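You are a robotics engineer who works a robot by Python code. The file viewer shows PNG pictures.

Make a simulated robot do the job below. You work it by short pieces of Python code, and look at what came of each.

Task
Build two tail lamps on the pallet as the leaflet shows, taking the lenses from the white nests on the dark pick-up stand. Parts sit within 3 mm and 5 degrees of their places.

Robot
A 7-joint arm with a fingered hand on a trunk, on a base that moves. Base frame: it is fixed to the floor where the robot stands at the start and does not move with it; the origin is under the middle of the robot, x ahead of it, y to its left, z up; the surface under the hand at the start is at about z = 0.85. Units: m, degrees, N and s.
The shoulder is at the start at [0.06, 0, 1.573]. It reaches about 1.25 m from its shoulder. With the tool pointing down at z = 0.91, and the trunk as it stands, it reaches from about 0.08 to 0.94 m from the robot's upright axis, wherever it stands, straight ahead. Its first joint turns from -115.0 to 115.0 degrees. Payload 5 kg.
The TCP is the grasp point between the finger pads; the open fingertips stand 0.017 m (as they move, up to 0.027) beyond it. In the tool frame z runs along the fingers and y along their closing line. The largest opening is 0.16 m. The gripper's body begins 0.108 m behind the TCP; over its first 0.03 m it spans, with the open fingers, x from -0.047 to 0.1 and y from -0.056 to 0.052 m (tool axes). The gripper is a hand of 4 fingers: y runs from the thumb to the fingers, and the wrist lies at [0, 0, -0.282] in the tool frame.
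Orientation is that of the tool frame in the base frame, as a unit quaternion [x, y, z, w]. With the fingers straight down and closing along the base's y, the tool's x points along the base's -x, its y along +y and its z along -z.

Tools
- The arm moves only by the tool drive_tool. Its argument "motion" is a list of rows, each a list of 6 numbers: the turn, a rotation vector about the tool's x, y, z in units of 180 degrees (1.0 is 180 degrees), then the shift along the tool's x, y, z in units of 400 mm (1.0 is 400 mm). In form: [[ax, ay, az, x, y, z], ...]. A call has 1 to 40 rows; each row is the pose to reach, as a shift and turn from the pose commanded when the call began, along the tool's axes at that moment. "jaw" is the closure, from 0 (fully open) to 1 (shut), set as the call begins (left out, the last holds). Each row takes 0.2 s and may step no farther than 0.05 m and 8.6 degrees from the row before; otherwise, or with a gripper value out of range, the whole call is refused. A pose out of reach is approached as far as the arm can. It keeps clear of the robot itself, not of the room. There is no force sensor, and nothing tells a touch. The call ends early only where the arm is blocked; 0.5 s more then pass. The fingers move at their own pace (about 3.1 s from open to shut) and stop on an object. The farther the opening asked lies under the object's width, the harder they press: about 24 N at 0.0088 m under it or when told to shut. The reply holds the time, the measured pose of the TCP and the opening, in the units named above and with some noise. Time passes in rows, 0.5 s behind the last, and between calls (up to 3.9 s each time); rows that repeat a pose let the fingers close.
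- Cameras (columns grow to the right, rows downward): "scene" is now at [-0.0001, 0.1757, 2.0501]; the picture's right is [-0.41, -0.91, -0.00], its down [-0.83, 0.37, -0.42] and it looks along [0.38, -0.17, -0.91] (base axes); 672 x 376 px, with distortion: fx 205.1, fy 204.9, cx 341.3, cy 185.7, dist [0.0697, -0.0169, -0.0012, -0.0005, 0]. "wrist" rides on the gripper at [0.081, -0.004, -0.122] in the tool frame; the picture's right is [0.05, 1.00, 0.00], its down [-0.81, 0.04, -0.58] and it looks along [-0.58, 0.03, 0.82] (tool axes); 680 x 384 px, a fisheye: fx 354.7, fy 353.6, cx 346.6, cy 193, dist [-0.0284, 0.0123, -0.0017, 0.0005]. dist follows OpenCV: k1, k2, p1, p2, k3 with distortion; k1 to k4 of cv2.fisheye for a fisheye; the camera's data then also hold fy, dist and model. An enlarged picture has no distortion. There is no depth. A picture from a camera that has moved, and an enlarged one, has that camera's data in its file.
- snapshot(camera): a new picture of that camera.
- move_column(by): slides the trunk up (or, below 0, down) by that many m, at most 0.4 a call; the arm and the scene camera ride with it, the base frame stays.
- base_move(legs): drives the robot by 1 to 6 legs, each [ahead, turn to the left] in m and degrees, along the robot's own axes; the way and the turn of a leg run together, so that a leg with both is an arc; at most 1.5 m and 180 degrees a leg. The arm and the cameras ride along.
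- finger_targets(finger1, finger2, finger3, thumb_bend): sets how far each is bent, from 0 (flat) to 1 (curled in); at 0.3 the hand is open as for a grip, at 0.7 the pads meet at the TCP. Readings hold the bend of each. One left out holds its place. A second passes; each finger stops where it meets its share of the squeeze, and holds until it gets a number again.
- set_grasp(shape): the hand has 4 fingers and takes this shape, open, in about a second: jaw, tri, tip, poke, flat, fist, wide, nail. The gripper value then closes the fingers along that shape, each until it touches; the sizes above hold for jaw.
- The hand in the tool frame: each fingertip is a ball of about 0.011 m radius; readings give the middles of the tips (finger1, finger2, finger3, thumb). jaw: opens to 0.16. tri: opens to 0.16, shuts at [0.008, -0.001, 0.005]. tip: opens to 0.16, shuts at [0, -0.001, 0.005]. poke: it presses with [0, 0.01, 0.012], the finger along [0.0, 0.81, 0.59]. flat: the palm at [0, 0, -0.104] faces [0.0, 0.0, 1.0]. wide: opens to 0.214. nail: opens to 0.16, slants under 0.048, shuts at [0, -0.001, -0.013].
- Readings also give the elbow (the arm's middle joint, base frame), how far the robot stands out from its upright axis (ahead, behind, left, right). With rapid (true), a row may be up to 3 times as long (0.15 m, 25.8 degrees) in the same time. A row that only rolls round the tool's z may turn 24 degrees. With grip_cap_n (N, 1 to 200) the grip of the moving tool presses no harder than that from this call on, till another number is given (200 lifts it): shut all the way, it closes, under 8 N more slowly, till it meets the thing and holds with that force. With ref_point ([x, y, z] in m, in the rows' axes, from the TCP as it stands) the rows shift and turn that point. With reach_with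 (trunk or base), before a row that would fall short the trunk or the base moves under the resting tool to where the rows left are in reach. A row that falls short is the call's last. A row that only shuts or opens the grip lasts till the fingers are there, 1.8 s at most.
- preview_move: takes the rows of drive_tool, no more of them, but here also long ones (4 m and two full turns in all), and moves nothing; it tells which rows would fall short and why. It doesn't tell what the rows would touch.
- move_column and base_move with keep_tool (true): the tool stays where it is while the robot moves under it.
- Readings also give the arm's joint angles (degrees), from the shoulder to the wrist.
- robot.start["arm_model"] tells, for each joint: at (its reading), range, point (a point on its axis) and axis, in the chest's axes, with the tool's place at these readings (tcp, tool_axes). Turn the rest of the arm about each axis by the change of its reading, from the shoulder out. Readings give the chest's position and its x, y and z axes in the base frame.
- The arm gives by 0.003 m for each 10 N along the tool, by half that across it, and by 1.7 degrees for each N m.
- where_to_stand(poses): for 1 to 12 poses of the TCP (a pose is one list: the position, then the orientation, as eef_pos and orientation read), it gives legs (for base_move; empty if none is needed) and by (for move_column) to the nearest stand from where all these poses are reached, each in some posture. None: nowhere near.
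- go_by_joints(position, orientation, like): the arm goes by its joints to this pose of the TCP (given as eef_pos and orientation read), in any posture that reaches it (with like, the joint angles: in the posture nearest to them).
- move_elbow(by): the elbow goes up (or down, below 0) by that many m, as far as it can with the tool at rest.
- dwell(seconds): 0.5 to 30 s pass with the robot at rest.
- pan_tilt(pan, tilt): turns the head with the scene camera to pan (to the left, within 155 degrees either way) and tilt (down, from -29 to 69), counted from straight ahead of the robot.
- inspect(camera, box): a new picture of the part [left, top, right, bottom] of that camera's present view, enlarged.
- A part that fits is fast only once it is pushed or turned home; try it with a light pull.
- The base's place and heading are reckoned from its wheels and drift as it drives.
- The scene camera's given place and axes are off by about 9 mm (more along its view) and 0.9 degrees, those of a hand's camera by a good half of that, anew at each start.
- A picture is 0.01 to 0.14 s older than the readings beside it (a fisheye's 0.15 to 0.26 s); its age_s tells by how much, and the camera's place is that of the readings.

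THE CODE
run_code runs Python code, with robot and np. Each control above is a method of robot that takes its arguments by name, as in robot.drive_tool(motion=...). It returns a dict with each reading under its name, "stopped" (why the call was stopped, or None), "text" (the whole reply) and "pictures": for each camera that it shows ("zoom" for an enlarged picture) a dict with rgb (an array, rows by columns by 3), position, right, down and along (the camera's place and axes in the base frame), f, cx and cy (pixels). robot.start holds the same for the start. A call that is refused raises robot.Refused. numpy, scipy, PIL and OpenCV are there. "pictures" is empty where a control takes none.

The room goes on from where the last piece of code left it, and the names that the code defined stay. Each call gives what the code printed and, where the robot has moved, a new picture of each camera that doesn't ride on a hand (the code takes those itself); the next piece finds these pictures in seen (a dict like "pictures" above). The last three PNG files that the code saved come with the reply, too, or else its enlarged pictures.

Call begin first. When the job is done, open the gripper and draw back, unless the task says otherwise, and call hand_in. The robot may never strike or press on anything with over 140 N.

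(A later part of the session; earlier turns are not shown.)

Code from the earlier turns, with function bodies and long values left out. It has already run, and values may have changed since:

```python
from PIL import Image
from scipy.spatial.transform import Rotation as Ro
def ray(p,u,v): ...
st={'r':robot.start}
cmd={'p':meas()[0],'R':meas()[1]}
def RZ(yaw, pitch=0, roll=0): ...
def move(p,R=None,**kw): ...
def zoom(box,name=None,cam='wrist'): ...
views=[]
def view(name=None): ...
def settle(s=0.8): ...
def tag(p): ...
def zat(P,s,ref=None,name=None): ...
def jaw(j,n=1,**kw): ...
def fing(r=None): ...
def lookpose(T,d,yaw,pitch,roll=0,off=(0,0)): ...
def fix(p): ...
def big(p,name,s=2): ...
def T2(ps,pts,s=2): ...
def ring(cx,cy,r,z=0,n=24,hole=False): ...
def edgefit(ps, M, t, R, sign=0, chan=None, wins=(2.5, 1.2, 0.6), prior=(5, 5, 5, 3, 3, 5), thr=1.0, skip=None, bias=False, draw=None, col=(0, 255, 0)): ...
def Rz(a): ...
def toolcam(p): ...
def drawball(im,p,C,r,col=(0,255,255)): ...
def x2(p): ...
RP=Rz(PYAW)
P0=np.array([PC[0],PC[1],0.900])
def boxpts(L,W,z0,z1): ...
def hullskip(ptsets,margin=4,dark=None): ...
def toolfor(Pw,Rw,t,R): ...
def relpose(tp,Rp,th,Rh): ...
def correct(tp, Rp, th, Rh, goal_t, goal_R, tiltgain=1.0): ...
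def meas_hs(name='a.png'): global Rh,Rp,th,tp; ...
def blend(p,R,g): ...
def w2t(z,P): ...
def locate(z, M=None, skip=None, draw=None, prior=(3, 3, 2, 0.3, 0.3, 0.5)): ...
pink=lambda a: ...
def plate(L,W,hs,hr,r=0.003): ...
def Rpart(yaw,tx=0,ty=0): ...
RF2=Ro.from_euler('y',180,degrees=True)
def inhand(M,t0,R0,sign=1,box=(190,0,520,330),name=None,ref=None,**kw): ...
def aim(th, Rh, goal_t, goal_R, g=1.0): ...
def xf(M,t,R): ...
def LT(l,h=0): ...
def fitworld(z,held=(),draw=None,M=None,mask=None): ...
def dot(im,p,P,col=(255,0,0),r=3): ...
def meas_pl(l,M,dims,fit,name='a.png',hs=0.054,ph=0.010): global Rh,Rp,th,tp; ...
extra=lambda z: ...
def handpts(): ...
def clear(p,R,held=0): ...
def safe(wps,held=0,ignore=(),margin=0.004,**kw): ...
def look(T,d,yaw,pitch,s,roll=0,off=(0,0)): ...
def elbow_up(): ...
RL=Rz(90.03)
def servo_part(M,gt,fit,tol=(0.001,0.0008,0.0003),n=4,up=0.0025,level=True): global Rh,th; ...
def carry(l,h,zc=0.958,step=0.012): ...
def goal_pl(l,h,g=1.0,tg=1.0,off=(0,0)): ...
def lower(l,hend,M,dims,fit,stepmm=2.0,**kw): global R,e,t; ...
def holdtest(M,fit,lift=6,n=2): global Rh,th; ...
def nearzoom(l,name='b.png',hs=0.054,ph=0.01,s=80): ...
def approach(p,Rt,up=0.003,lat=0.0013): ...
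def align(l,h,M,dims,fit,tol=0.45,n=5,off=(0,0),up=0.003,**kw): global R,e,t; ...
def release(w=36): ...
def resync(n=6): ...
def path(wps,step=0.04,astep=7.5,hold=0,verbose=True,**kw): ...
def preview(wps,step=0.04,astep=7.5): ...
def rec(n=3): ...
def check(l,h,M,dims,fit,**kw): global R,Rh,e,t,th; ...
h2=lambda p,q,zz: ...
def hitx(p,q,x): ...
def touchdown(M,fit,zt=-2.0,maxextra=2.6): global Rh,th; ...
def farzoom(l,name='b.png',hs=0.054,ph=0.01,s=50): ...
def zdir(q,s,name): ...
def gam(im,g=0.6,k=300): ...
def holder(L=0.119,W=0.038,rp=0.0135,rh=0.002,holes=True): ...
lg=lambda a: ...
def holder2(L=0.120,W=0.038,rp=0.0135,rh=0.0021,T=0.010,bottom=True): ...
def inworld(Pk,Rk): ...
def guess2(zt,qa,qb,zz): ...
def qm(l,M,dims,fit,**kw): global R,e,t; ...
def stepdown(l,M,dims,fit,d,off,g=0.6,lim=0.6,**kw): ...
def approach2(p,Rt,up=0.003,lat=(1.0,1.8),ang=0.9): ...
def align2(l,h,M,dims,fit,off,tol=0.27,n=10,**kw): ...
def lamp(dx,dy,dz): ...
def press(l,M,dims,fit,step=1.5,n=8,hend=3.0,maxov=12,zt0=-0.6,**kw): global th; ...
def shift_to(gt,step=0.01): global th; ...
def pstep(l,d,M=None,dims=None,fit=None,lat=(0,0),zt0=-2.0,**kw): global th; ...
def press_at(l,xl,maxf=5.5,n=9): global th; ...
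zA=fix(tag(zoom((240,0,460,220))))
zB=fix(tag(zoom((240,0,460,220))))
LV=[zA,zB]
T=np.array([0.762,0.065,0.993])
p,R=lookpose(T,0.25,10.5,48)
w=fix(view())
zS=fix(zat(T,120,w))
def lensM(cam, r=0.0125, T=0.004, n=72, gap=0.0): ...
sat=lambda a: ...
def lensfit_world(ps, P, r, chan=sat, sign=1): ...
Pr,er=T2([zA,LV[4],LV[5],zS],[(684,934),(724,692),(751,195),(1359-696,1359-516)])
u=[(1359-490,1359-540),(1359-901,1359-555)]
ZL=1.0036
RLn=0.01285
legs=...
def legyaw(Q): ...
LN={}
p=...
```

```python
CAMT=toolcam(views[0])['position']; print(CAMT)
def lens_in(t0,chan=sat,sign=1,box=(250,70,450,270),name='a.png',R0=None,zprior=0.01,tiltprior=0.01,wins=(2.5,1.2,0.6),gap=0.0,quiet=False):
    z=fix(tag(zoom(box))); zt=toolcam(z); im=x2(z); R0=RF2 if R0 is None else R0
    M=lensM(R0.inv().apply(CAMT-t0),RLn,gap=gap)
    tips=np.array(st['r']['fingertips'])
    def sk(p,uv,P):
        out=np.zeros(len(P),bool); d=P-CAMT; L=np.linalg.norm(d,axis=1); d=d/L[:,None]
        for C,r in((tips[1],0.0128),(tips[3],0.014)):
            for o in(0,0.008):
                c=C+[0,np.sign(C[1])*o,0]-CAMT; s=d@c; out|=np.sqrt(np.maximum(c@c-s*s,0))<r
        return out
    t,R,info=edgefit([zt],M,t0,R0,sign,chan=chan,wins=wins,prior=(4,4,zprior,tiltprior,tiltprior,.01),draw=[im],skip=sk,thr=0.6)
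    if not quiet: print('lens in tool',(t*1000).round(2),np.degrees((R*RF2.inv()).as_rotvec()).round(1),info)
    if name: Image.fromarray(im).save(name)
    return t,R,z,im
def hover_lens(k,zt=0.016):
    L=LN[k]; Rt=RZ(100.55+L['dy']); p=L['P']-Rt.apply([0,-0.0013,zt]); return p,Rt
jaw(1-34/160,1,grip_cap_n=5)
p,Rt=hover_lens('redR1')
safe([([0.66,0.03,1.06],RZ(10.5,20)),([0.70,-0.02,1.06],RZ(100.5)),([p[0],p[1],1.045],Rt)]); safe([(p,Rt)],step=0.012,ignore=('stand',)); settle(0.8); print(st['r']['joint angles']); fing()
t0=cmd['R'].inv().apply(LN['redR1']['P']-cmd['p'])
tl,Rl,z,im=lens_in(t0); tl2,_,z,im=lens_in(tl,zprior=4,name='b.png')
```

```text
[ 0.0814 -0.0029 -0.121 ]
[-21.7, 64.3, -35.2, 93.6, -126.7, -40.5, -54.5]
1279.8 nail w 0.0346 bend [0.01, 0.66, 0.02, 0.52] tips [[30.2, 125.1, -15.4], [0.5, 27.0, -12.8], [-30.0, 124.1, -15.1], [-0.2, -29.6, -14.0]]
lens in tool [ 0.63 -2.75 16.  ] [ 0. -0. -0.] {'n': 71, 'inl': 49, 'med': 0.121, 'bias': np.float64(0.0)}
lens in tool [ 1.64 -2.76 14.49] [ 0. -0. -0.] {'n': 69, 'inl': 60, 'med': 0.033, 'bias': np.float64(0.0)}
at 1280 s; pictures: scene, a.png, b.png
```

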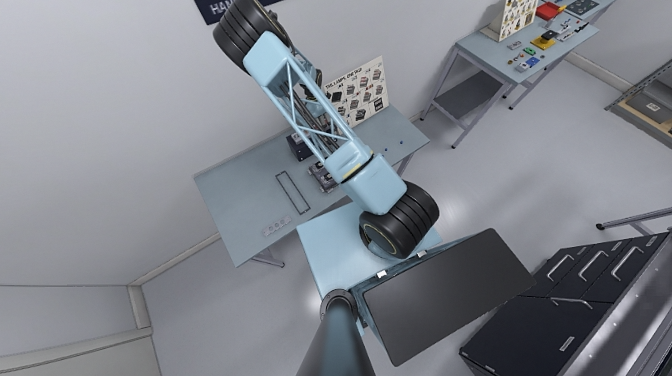

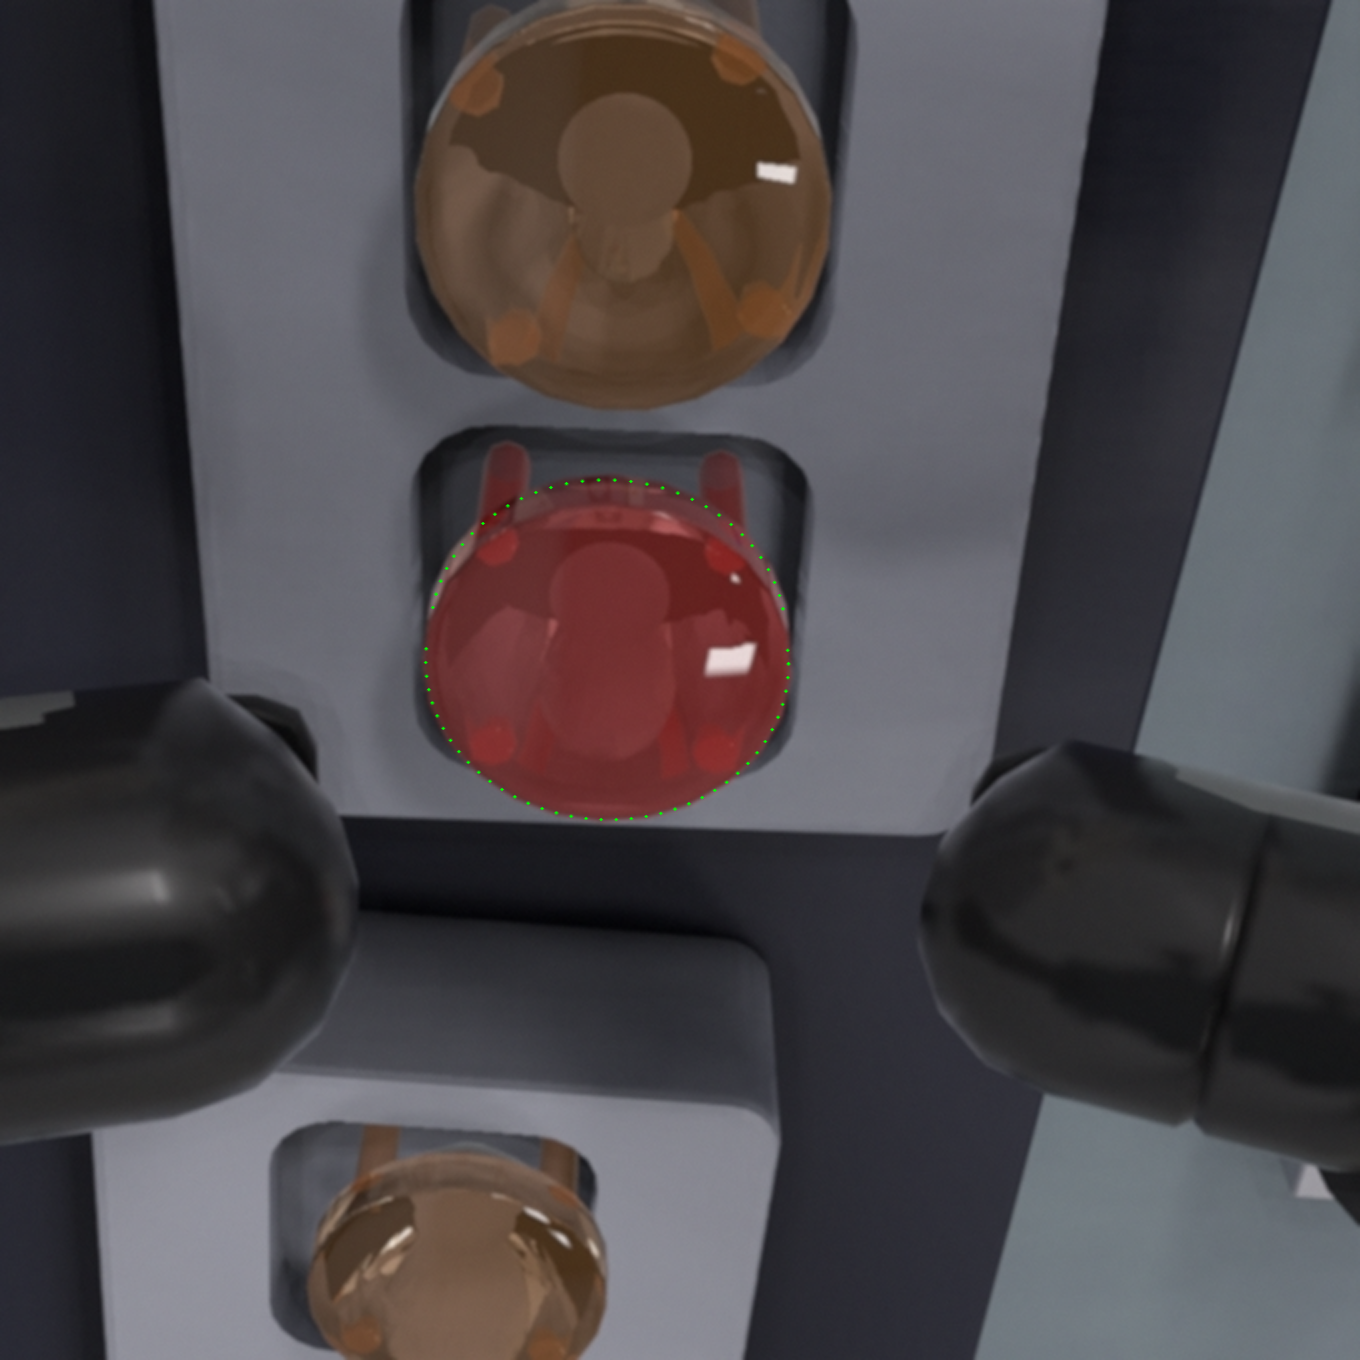

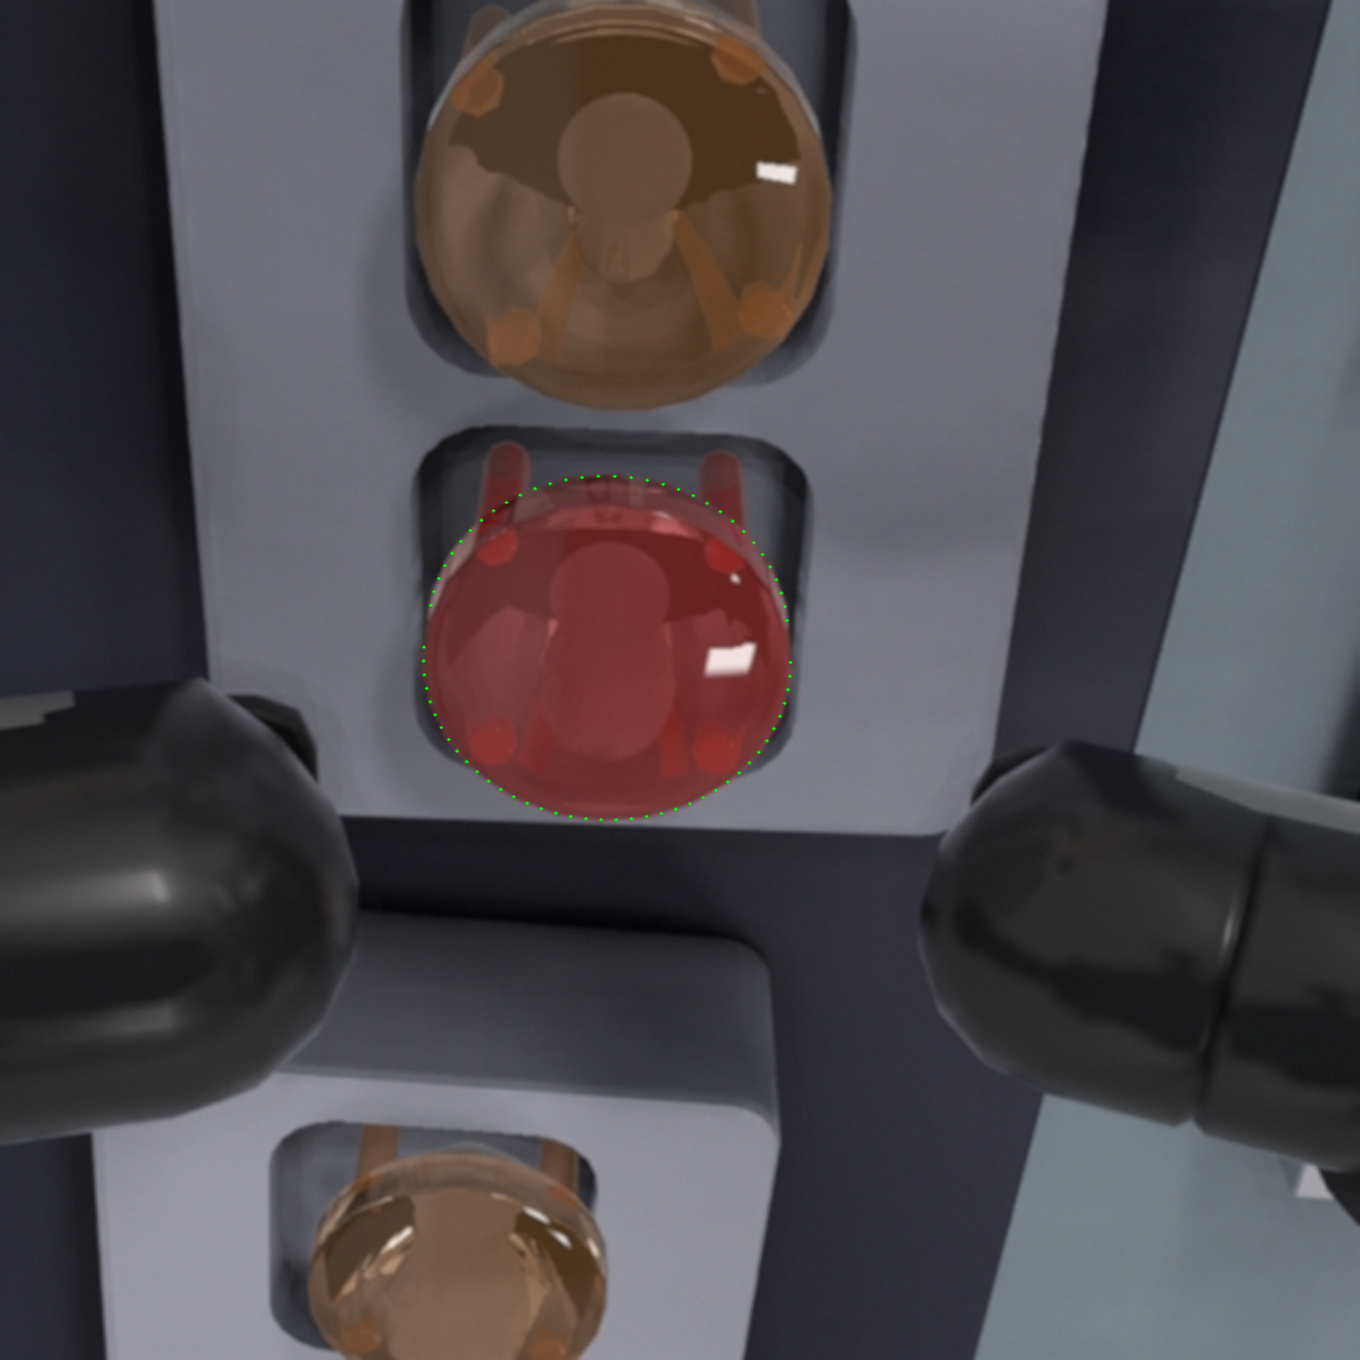

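```python
RLn=0.013
tl,Rl,z,im=lens_in(tl,zprior=4)
def lens_to(gt,g=1.0,n=1,tol=(0.7,0.7,0.5),**kw):
    global tl
    gt=np.array(gt)/1000
    for i in range(n):
        d=(tl-gt)*(g if i==0 else 0.6); p=cmd['p']+cmd['R'].apply(d)
        if np.linalg.norm(d)<0.002 or d[2]<0.001: move(p+[0,0,0.003],verbose=False)
        move(p,step=0.006,verbose=False); settle(0.6)
        tl,Rl,z,im=lens_in(tl-d,zprior=3,**kw)
        if np.all(np.abs(tl-gt)*1000<tol): break
    return z,im
z,im=lens_to([0,-1.3,3]); z,im=lens_to([0,-1.3,-5])
for k in range(4):
    z0_=tl[2]; move(cmd['p']-[0,0,0.0014],verbose=False); settle(0.6); tl,Rl,z,im=lens_in(tl-[0,0,0.001],zprior=3); print(cmd['p'][2]); fing()
    if z0_-tl[2]<0.0005: break
```

```text
lens in tool [ 0.76 -2.75 16.01] [ 0. -0. -0.] {'n': 68, 'inl': 61, 'med': 0.029, 'bias': np.float64(-0.0)}
lens in tool [-0.69 -0.26  2.83] [-0. -0. -0.] {'n': 71, 'inl': 62, 'med': 0.052, 'bias': np.float64(-0.0)}
lens in tool [ 0.32 -0.95 -4.67] [-0. -0.  0.] {'n': 68, 'inl': 62, 'med': 0.053, 'bias': np.float64(-0.0)}
lens in tool [ 0.44 -0.74 -5.92] [-0. -0.  0.] {'n': 69, 'inl': 61, 'med': 0.049, 'bias': np.float64(-0.0)}
0.9973626594895523
1283.7 nail w 0.0346 bend [0.01, 0.66, 0.02, 0.52] tips [[30.2, 125.1, -15.4], [0.5, 27.0, -12.8], [-30.0, 124.1, -15.1], [-0.2, -29.6, -14.0]]
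lens in tool [ 0.53 -0.61 -7.07] [-0. -0. -0.] {'n': 69, 'inl': 63, 'med': 0.055, 'bias': np.float64(-0.0)}
0.9959626594895523
1284.7 nail w 0.0346 bend [0.01, 0.66, 0.02, 0.52] tips [[30.2, 125.1, -15.4], [0.5, 27.0, -12.8], [-30.0, 124.1, -15.1], [-0.2, -29.6, -14.0]]
lens in tool [ 1.25 -1.27 -8.44] [-0. -0.  0.] {'n': 69, 'inl': 63, 'med': 0.056, 'bias': np.float64(-0.0)}
0.9945626594895524
1285.8 nail w 0.0346 bend [0.01, 0.66, 0.02, 0.52] tips [[30.2, 125.1, -15.4], [0.5, 27.0, -12.8], [-30.0, 124.1, -15.1], [-0.2, -29.6, -14.0]]
lens in tool [ 0.79 -1.32 -8.97] [-0. -0. -0.] {'n': 69, 'inl': 63, 'med': 0.049, 'bias': np.float64(-0.0)}
0.9931626594895524
1286.8 nail w 0.0347 bend [0.01, 0.67, 0.02, 0.52] tips [[30.2, 125.1, -15.4], [0.5, 27.0, -12.8], [-30.0, 124.1, -15.1], [-0.2, -29.6, -14.0]]
at 1287 s; pictures: scene, a.png
```

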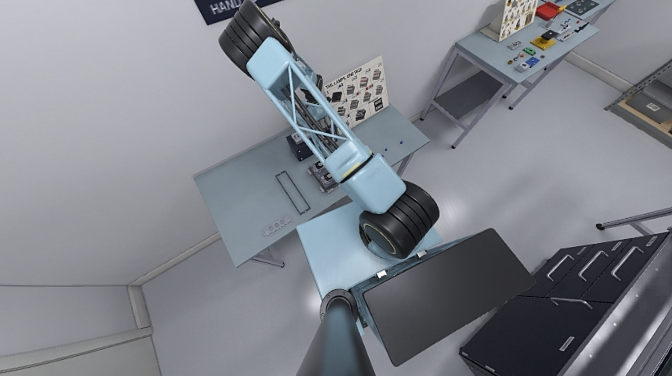

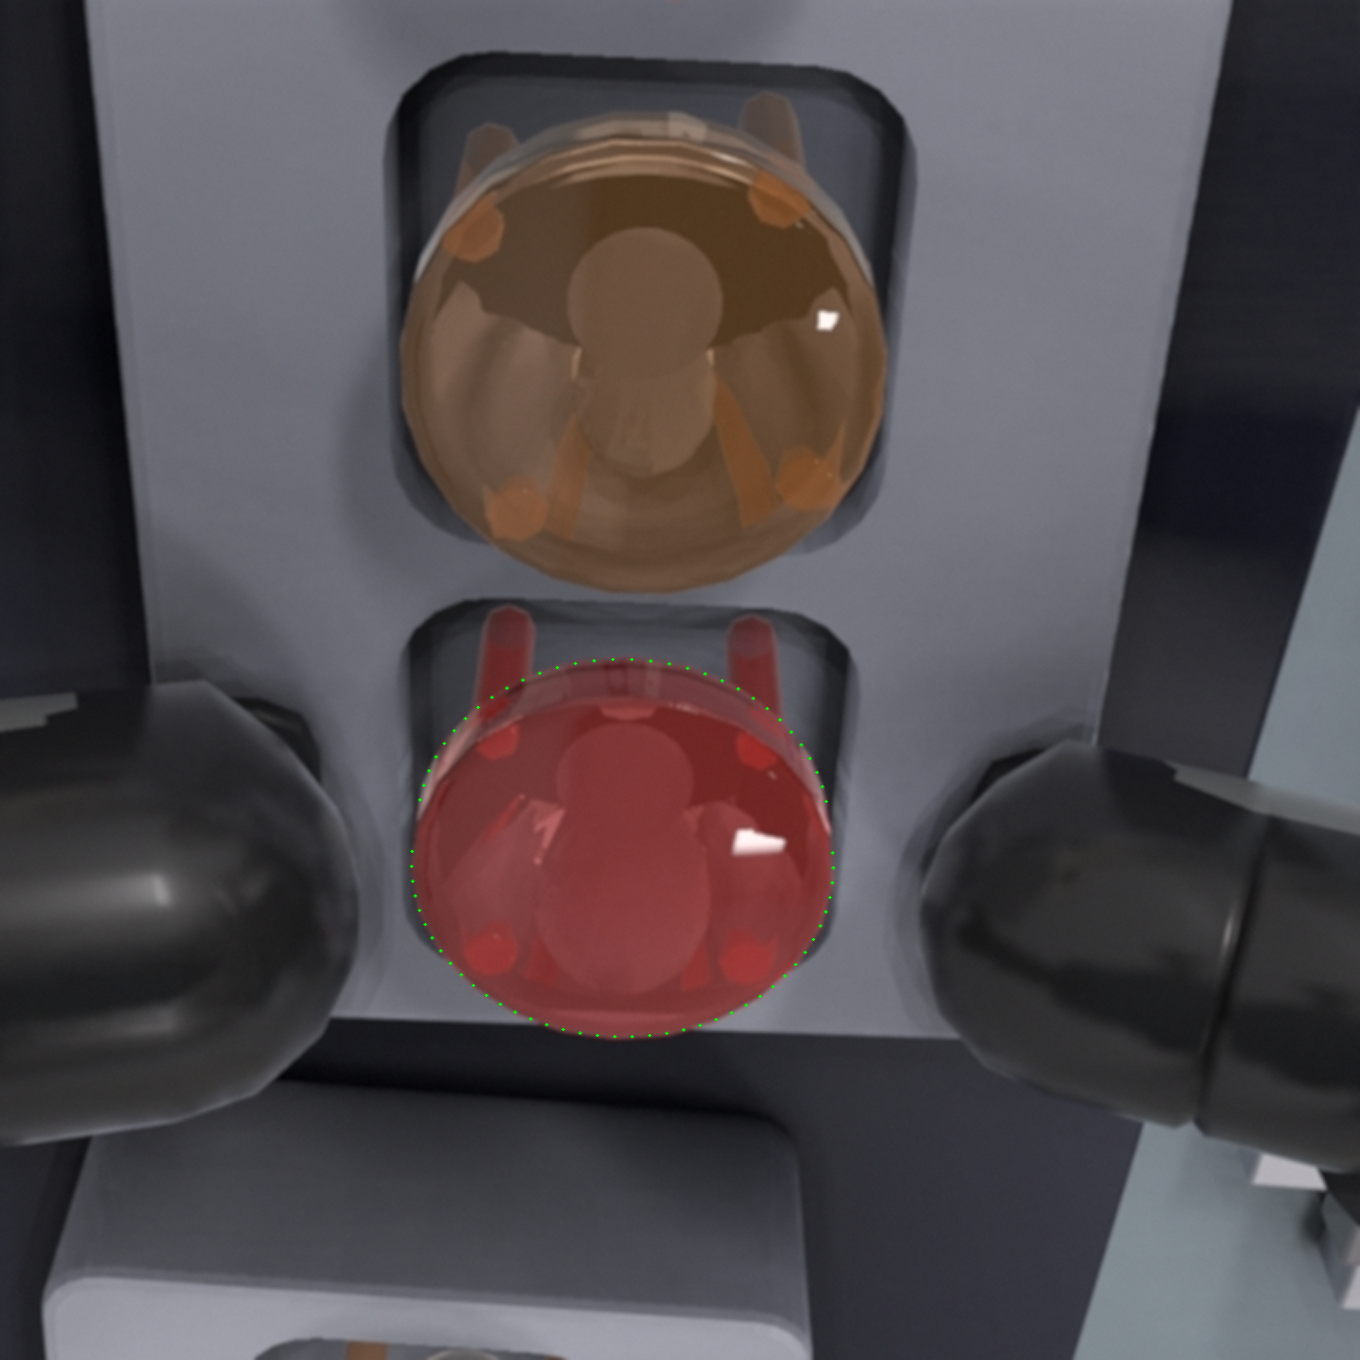

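```python
move(cmd['p']+[0,0,0.009],step=0.004,verbose=False); settle(0.6); tl,Rl,z,im=lens_in(tl+[0,0,0.008],zprior=3)
z,im=lens_to([0,-1.4,-4.0],n=3)
jaw(1,3,grip_cap_n=1.5); settle(2.0); fing(); tl,Rl,z,im=lens_in(tl,zprior=1,name='b.png')
move(cmd['p']+[0,0,0.004],step=0.002,verbose=False); settle(1.0); fing(); tl,Rl,z,im=lens_in(tl,zprior=1)
```

```text
lens in tool [ 1.14 -0.77 -1.13] [-0. -0. -0.] {'n': 70, 'inl': 62, 'med': 0.049, 'bias': np.float64(-0.0)}
lens in tool [-0.59 -1.83 -4.18] [-0. -0. -0.] {'n': 70, 'inl': 62, 'med': 0.051, 'bias': np.float64(-0.0)}
1293.6 nail w 0.0169 bend [0.07, 0.72, 0.09, 0.55] tips [[30.1, 117.6, -8.7], [0.0, 17.2, -12.9], [-29.9, 117.1, -9.6], [0.2, -23.3, -14.9]]
lens in tool [-0.77 -2.36 -4.03] [-0. -0. -0.] {'n': 42, 'inl': 36, 'med': 0.061, 'bias': np.float64(-0.0)}
1295.2 nail w 0.0167 bend [0.07, 0.72, 0.09, 0.55] tips [[30.1, 117.6, -8.7], [0.0, 17.2, -12.9], [-29.9, 117.1, -9.6], [0.2, -23.3, -14.9]]
lens in tool [-0.98 -2.49 -3.48] [-0. -0. -0.] {'n': 41, 'inl': 37, 'med': 0.046, 'bias': np.float64(-0.0)}
at 1295 s; pictures: scene, b.png, a.png
```

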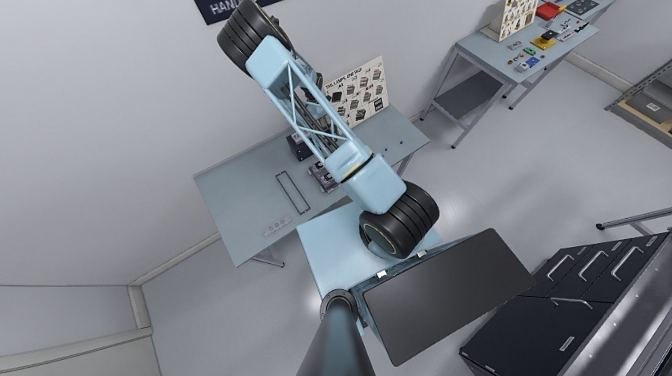

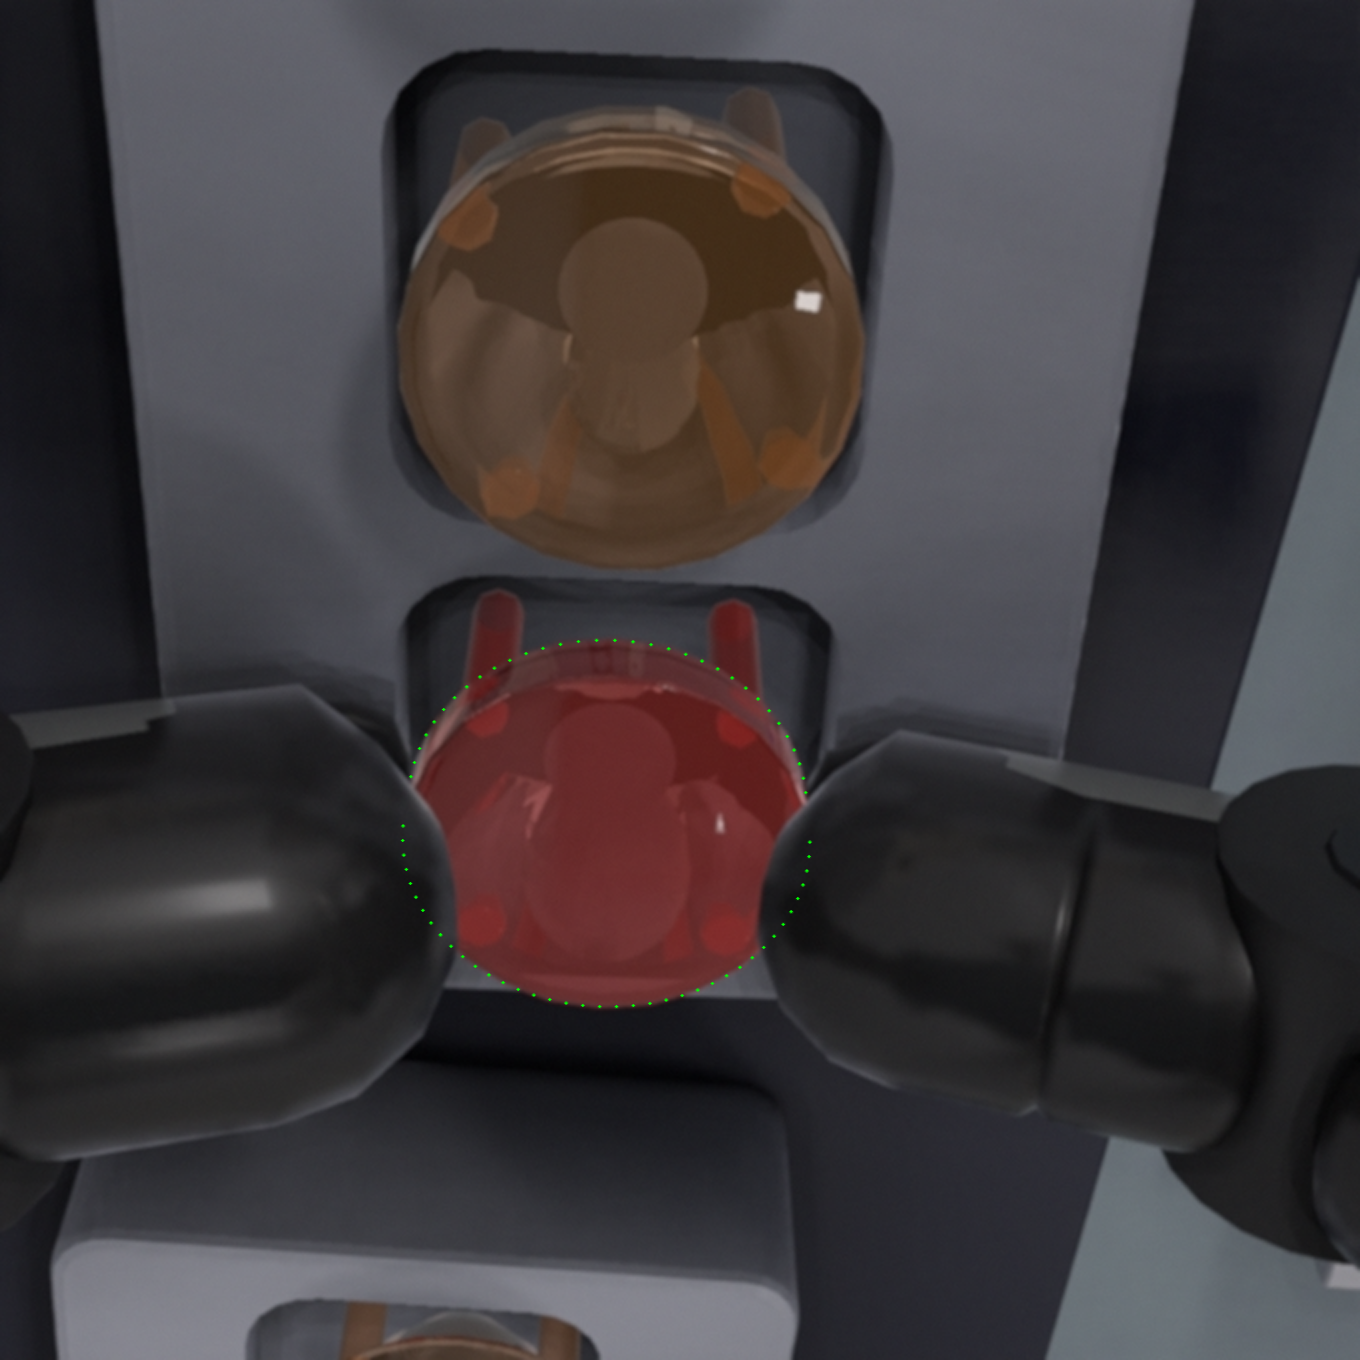

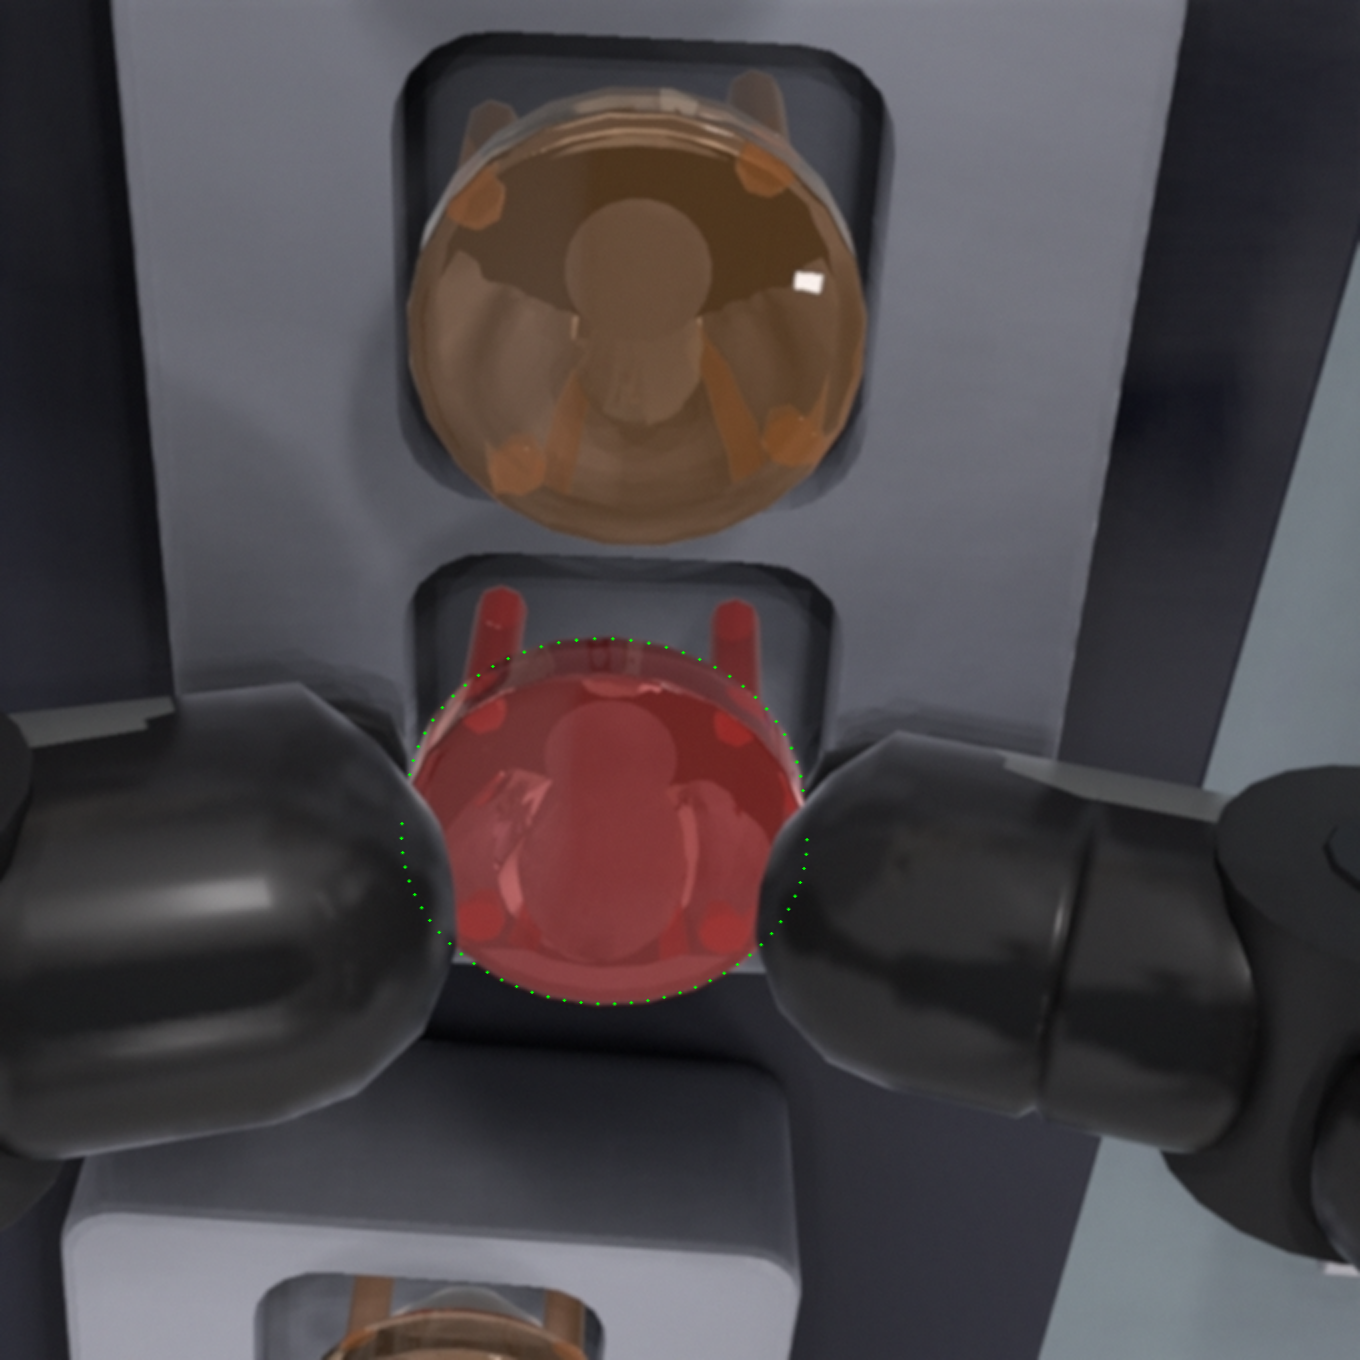

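```python
import inspect as _i
settle(3); fing()
tl,Rl,z,im=lens_in(tl,zprior=2,tiltprior=5)
```

```text
1298.2 nail w 0.0167 bend [0.07, 0.72, 0.09, 0.55] tips [[30.1, 117.6, -8.7], [0.0, 17.2, -12.9], [-29.9, 117.1, -9.6], [0.2, -23.3, -14.9]]
lens in tool [-1.57 -2.51 -2.49] [-1.5 -1.3 -0. ] {'n': 43, 'inl': 38, 'med': 0.029, 'bias': np.float64(-0.0)}
at 1298 s; pictures: scene, a.png
```

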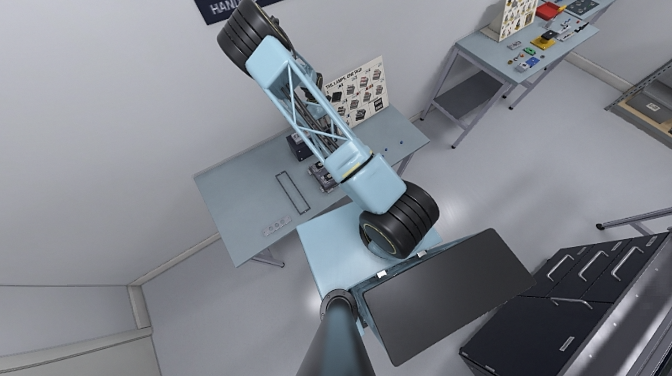

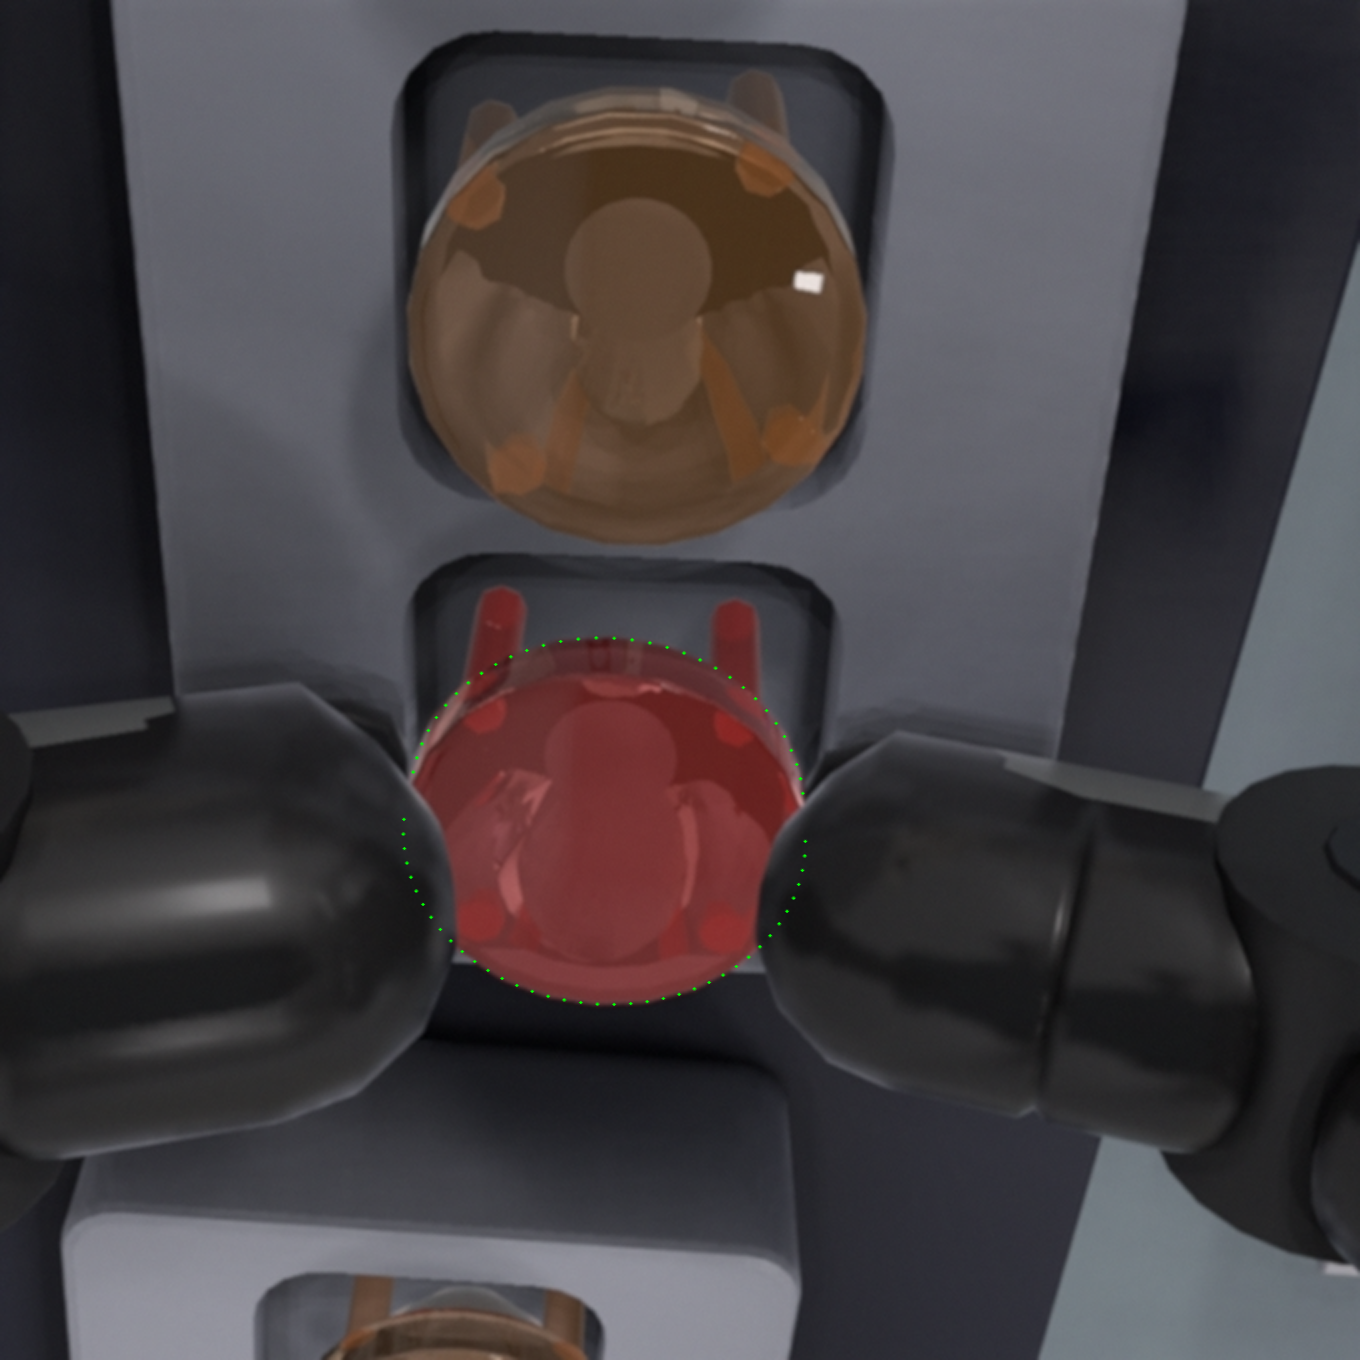

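```python
b=cmd['p'].copy()
move(b+[0,0,0.010],step=0.002,verbose=False); settle(0.6); fing()
tl,Rl,z,im=lens_in(tl,zprior=2,tiltprior=5,name=None)
move(b+[0,0,0.026],step=0.004,verbose=False); settle(1.5); fing()
tl,Rl,z,im=lens_in(tl,zprior=2,tiltprior=5)
```

```text
1300.2 nail w 0.0167 bend [0.07, 0.72, 0.09, 0.55] tips [[30.1, 117.6, -8.7], [0.0, 17.2, -12.9], [-29.9, 117.1, -9.6], [0.2, -23.3, -14.9]]
lens in tool [-1.27 -2.48 -2.97] [-1.1 -0.9  0. ] {'n': 42, 'inl': 39, 'med': 0.033, 'bias': np.float64(0.0)}
1303.0 nail w 0.0167 bend [0.07, 0.72, 0.09, 0.55] tips [[30.1, 117.6, -8.7], [0.0, 17.2, -12.9], [-29.9, 117.1, -9.6], [0.2, -23.3, -14.9]]
lens in tool [-1.62 -2.5  -2.39] [-1.3 -1.2 -0. ] {'n': 43, 'inl': 38, 'med': 0.025, 'bias': np.float64(-0.0)}
at 1303 s; pictures: scene, a.png
```

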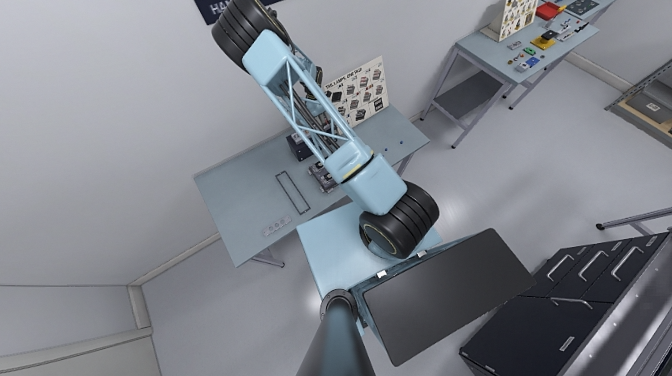

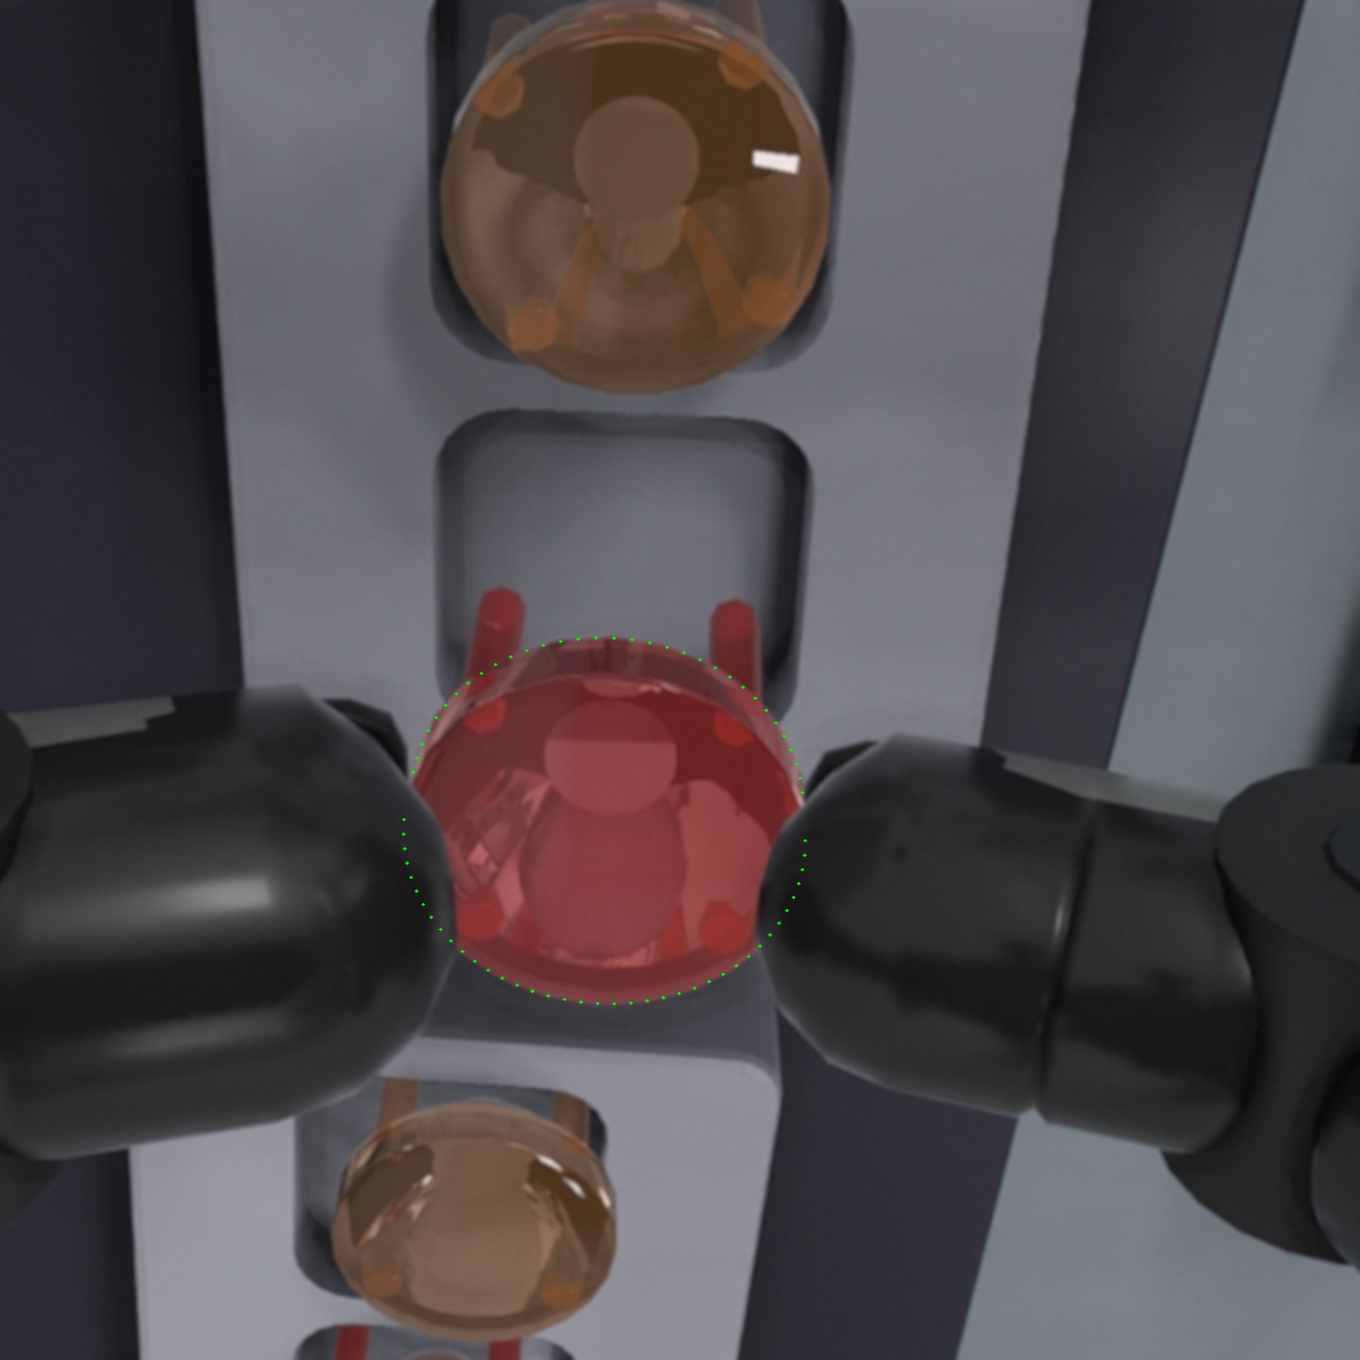

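```python
tl=np.array([-1.3,-2.5,-3.0])/1000
def pocketW(l,xl,h): return RP.apply(LT(l,h)+RL.apply([xl/1000,0,0]))+P0
Rt=RZ(100.55)
p=pocketW('near',32,45)-Rt.apply(tl)
print(p)
move([cmd['p'][0],cmd['p'][1],1.035],step=0.004,verbose=False)
safe([([p[0]+0.05,p[1],1.035],Rt),([p[0],p[1],1.0],Rt)],step=0.012,astep=2); fing()
move([p[0],p[1],p[2]+0.005],step=0.008); settle(0.8); fing()
tl2,Rl,z,im=lens_in(tl,zprior=2,tiltprior=5)
zz=fix(tag(zoom((190,0,520,330)))); im=x2(zz)
tp,Rp,info=fitworld(zz,[ring(tl[0],tl[1],0.016,tl[2])[:,:3]],[im]); print(info)
for xl in(-32,0,32):
    dot(im,toolcam(zz),Rp.apply(RL.apply(ring(xl/1000,0,0.0135,0.012,36)[:,:3])+LT('near'))+tp,r=1)
print(RL.inv().apply(Rp.inv().apply(tl-tp)-LT('near'))*1000)
Image.fromarray(im).save('b.png')
```

```text
[0.493  0.0151 0.9536]
1309.3 nail w 0.0167 bend [0.07, 0.72, 0.09, 0.55] tips [[30.1, 117.6, -8.7], [0.0, 17.2, -12.9], [-29.9, 117.1, -9.6], [0.2, -23.3, -14.9]]
t 1310.8 pos [0.492  0.0171 0.9559] err mm [-1.   2.  -2.7] rot err [ 0.1  -0.23  0.  ] w 0.0167
1311.6 nail w 0.0167 bend [0.07, 0.72, 0.09, 0.55] tips [[30.1, 117.6, -8.7], [0.0, 17.2, -12.9], [-29.9, 117.1, -9.6], [0.2, -23.3, -14.9]]
lens in tool [-1.43 -2.56 -2.49] [-1.7 -0.4 -0. ] {'n': 42, 'inl': 36, 'med': 0.036, 'bias': np.float64(-0.0)}
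{'n': 208, 'inl': 163, 'med': 0.084, 'bias': np.float64(-0.0)}
[35.7285 -0.5022 47.7718]
at 1312 s; pictures: scene, a.png, b.png
```

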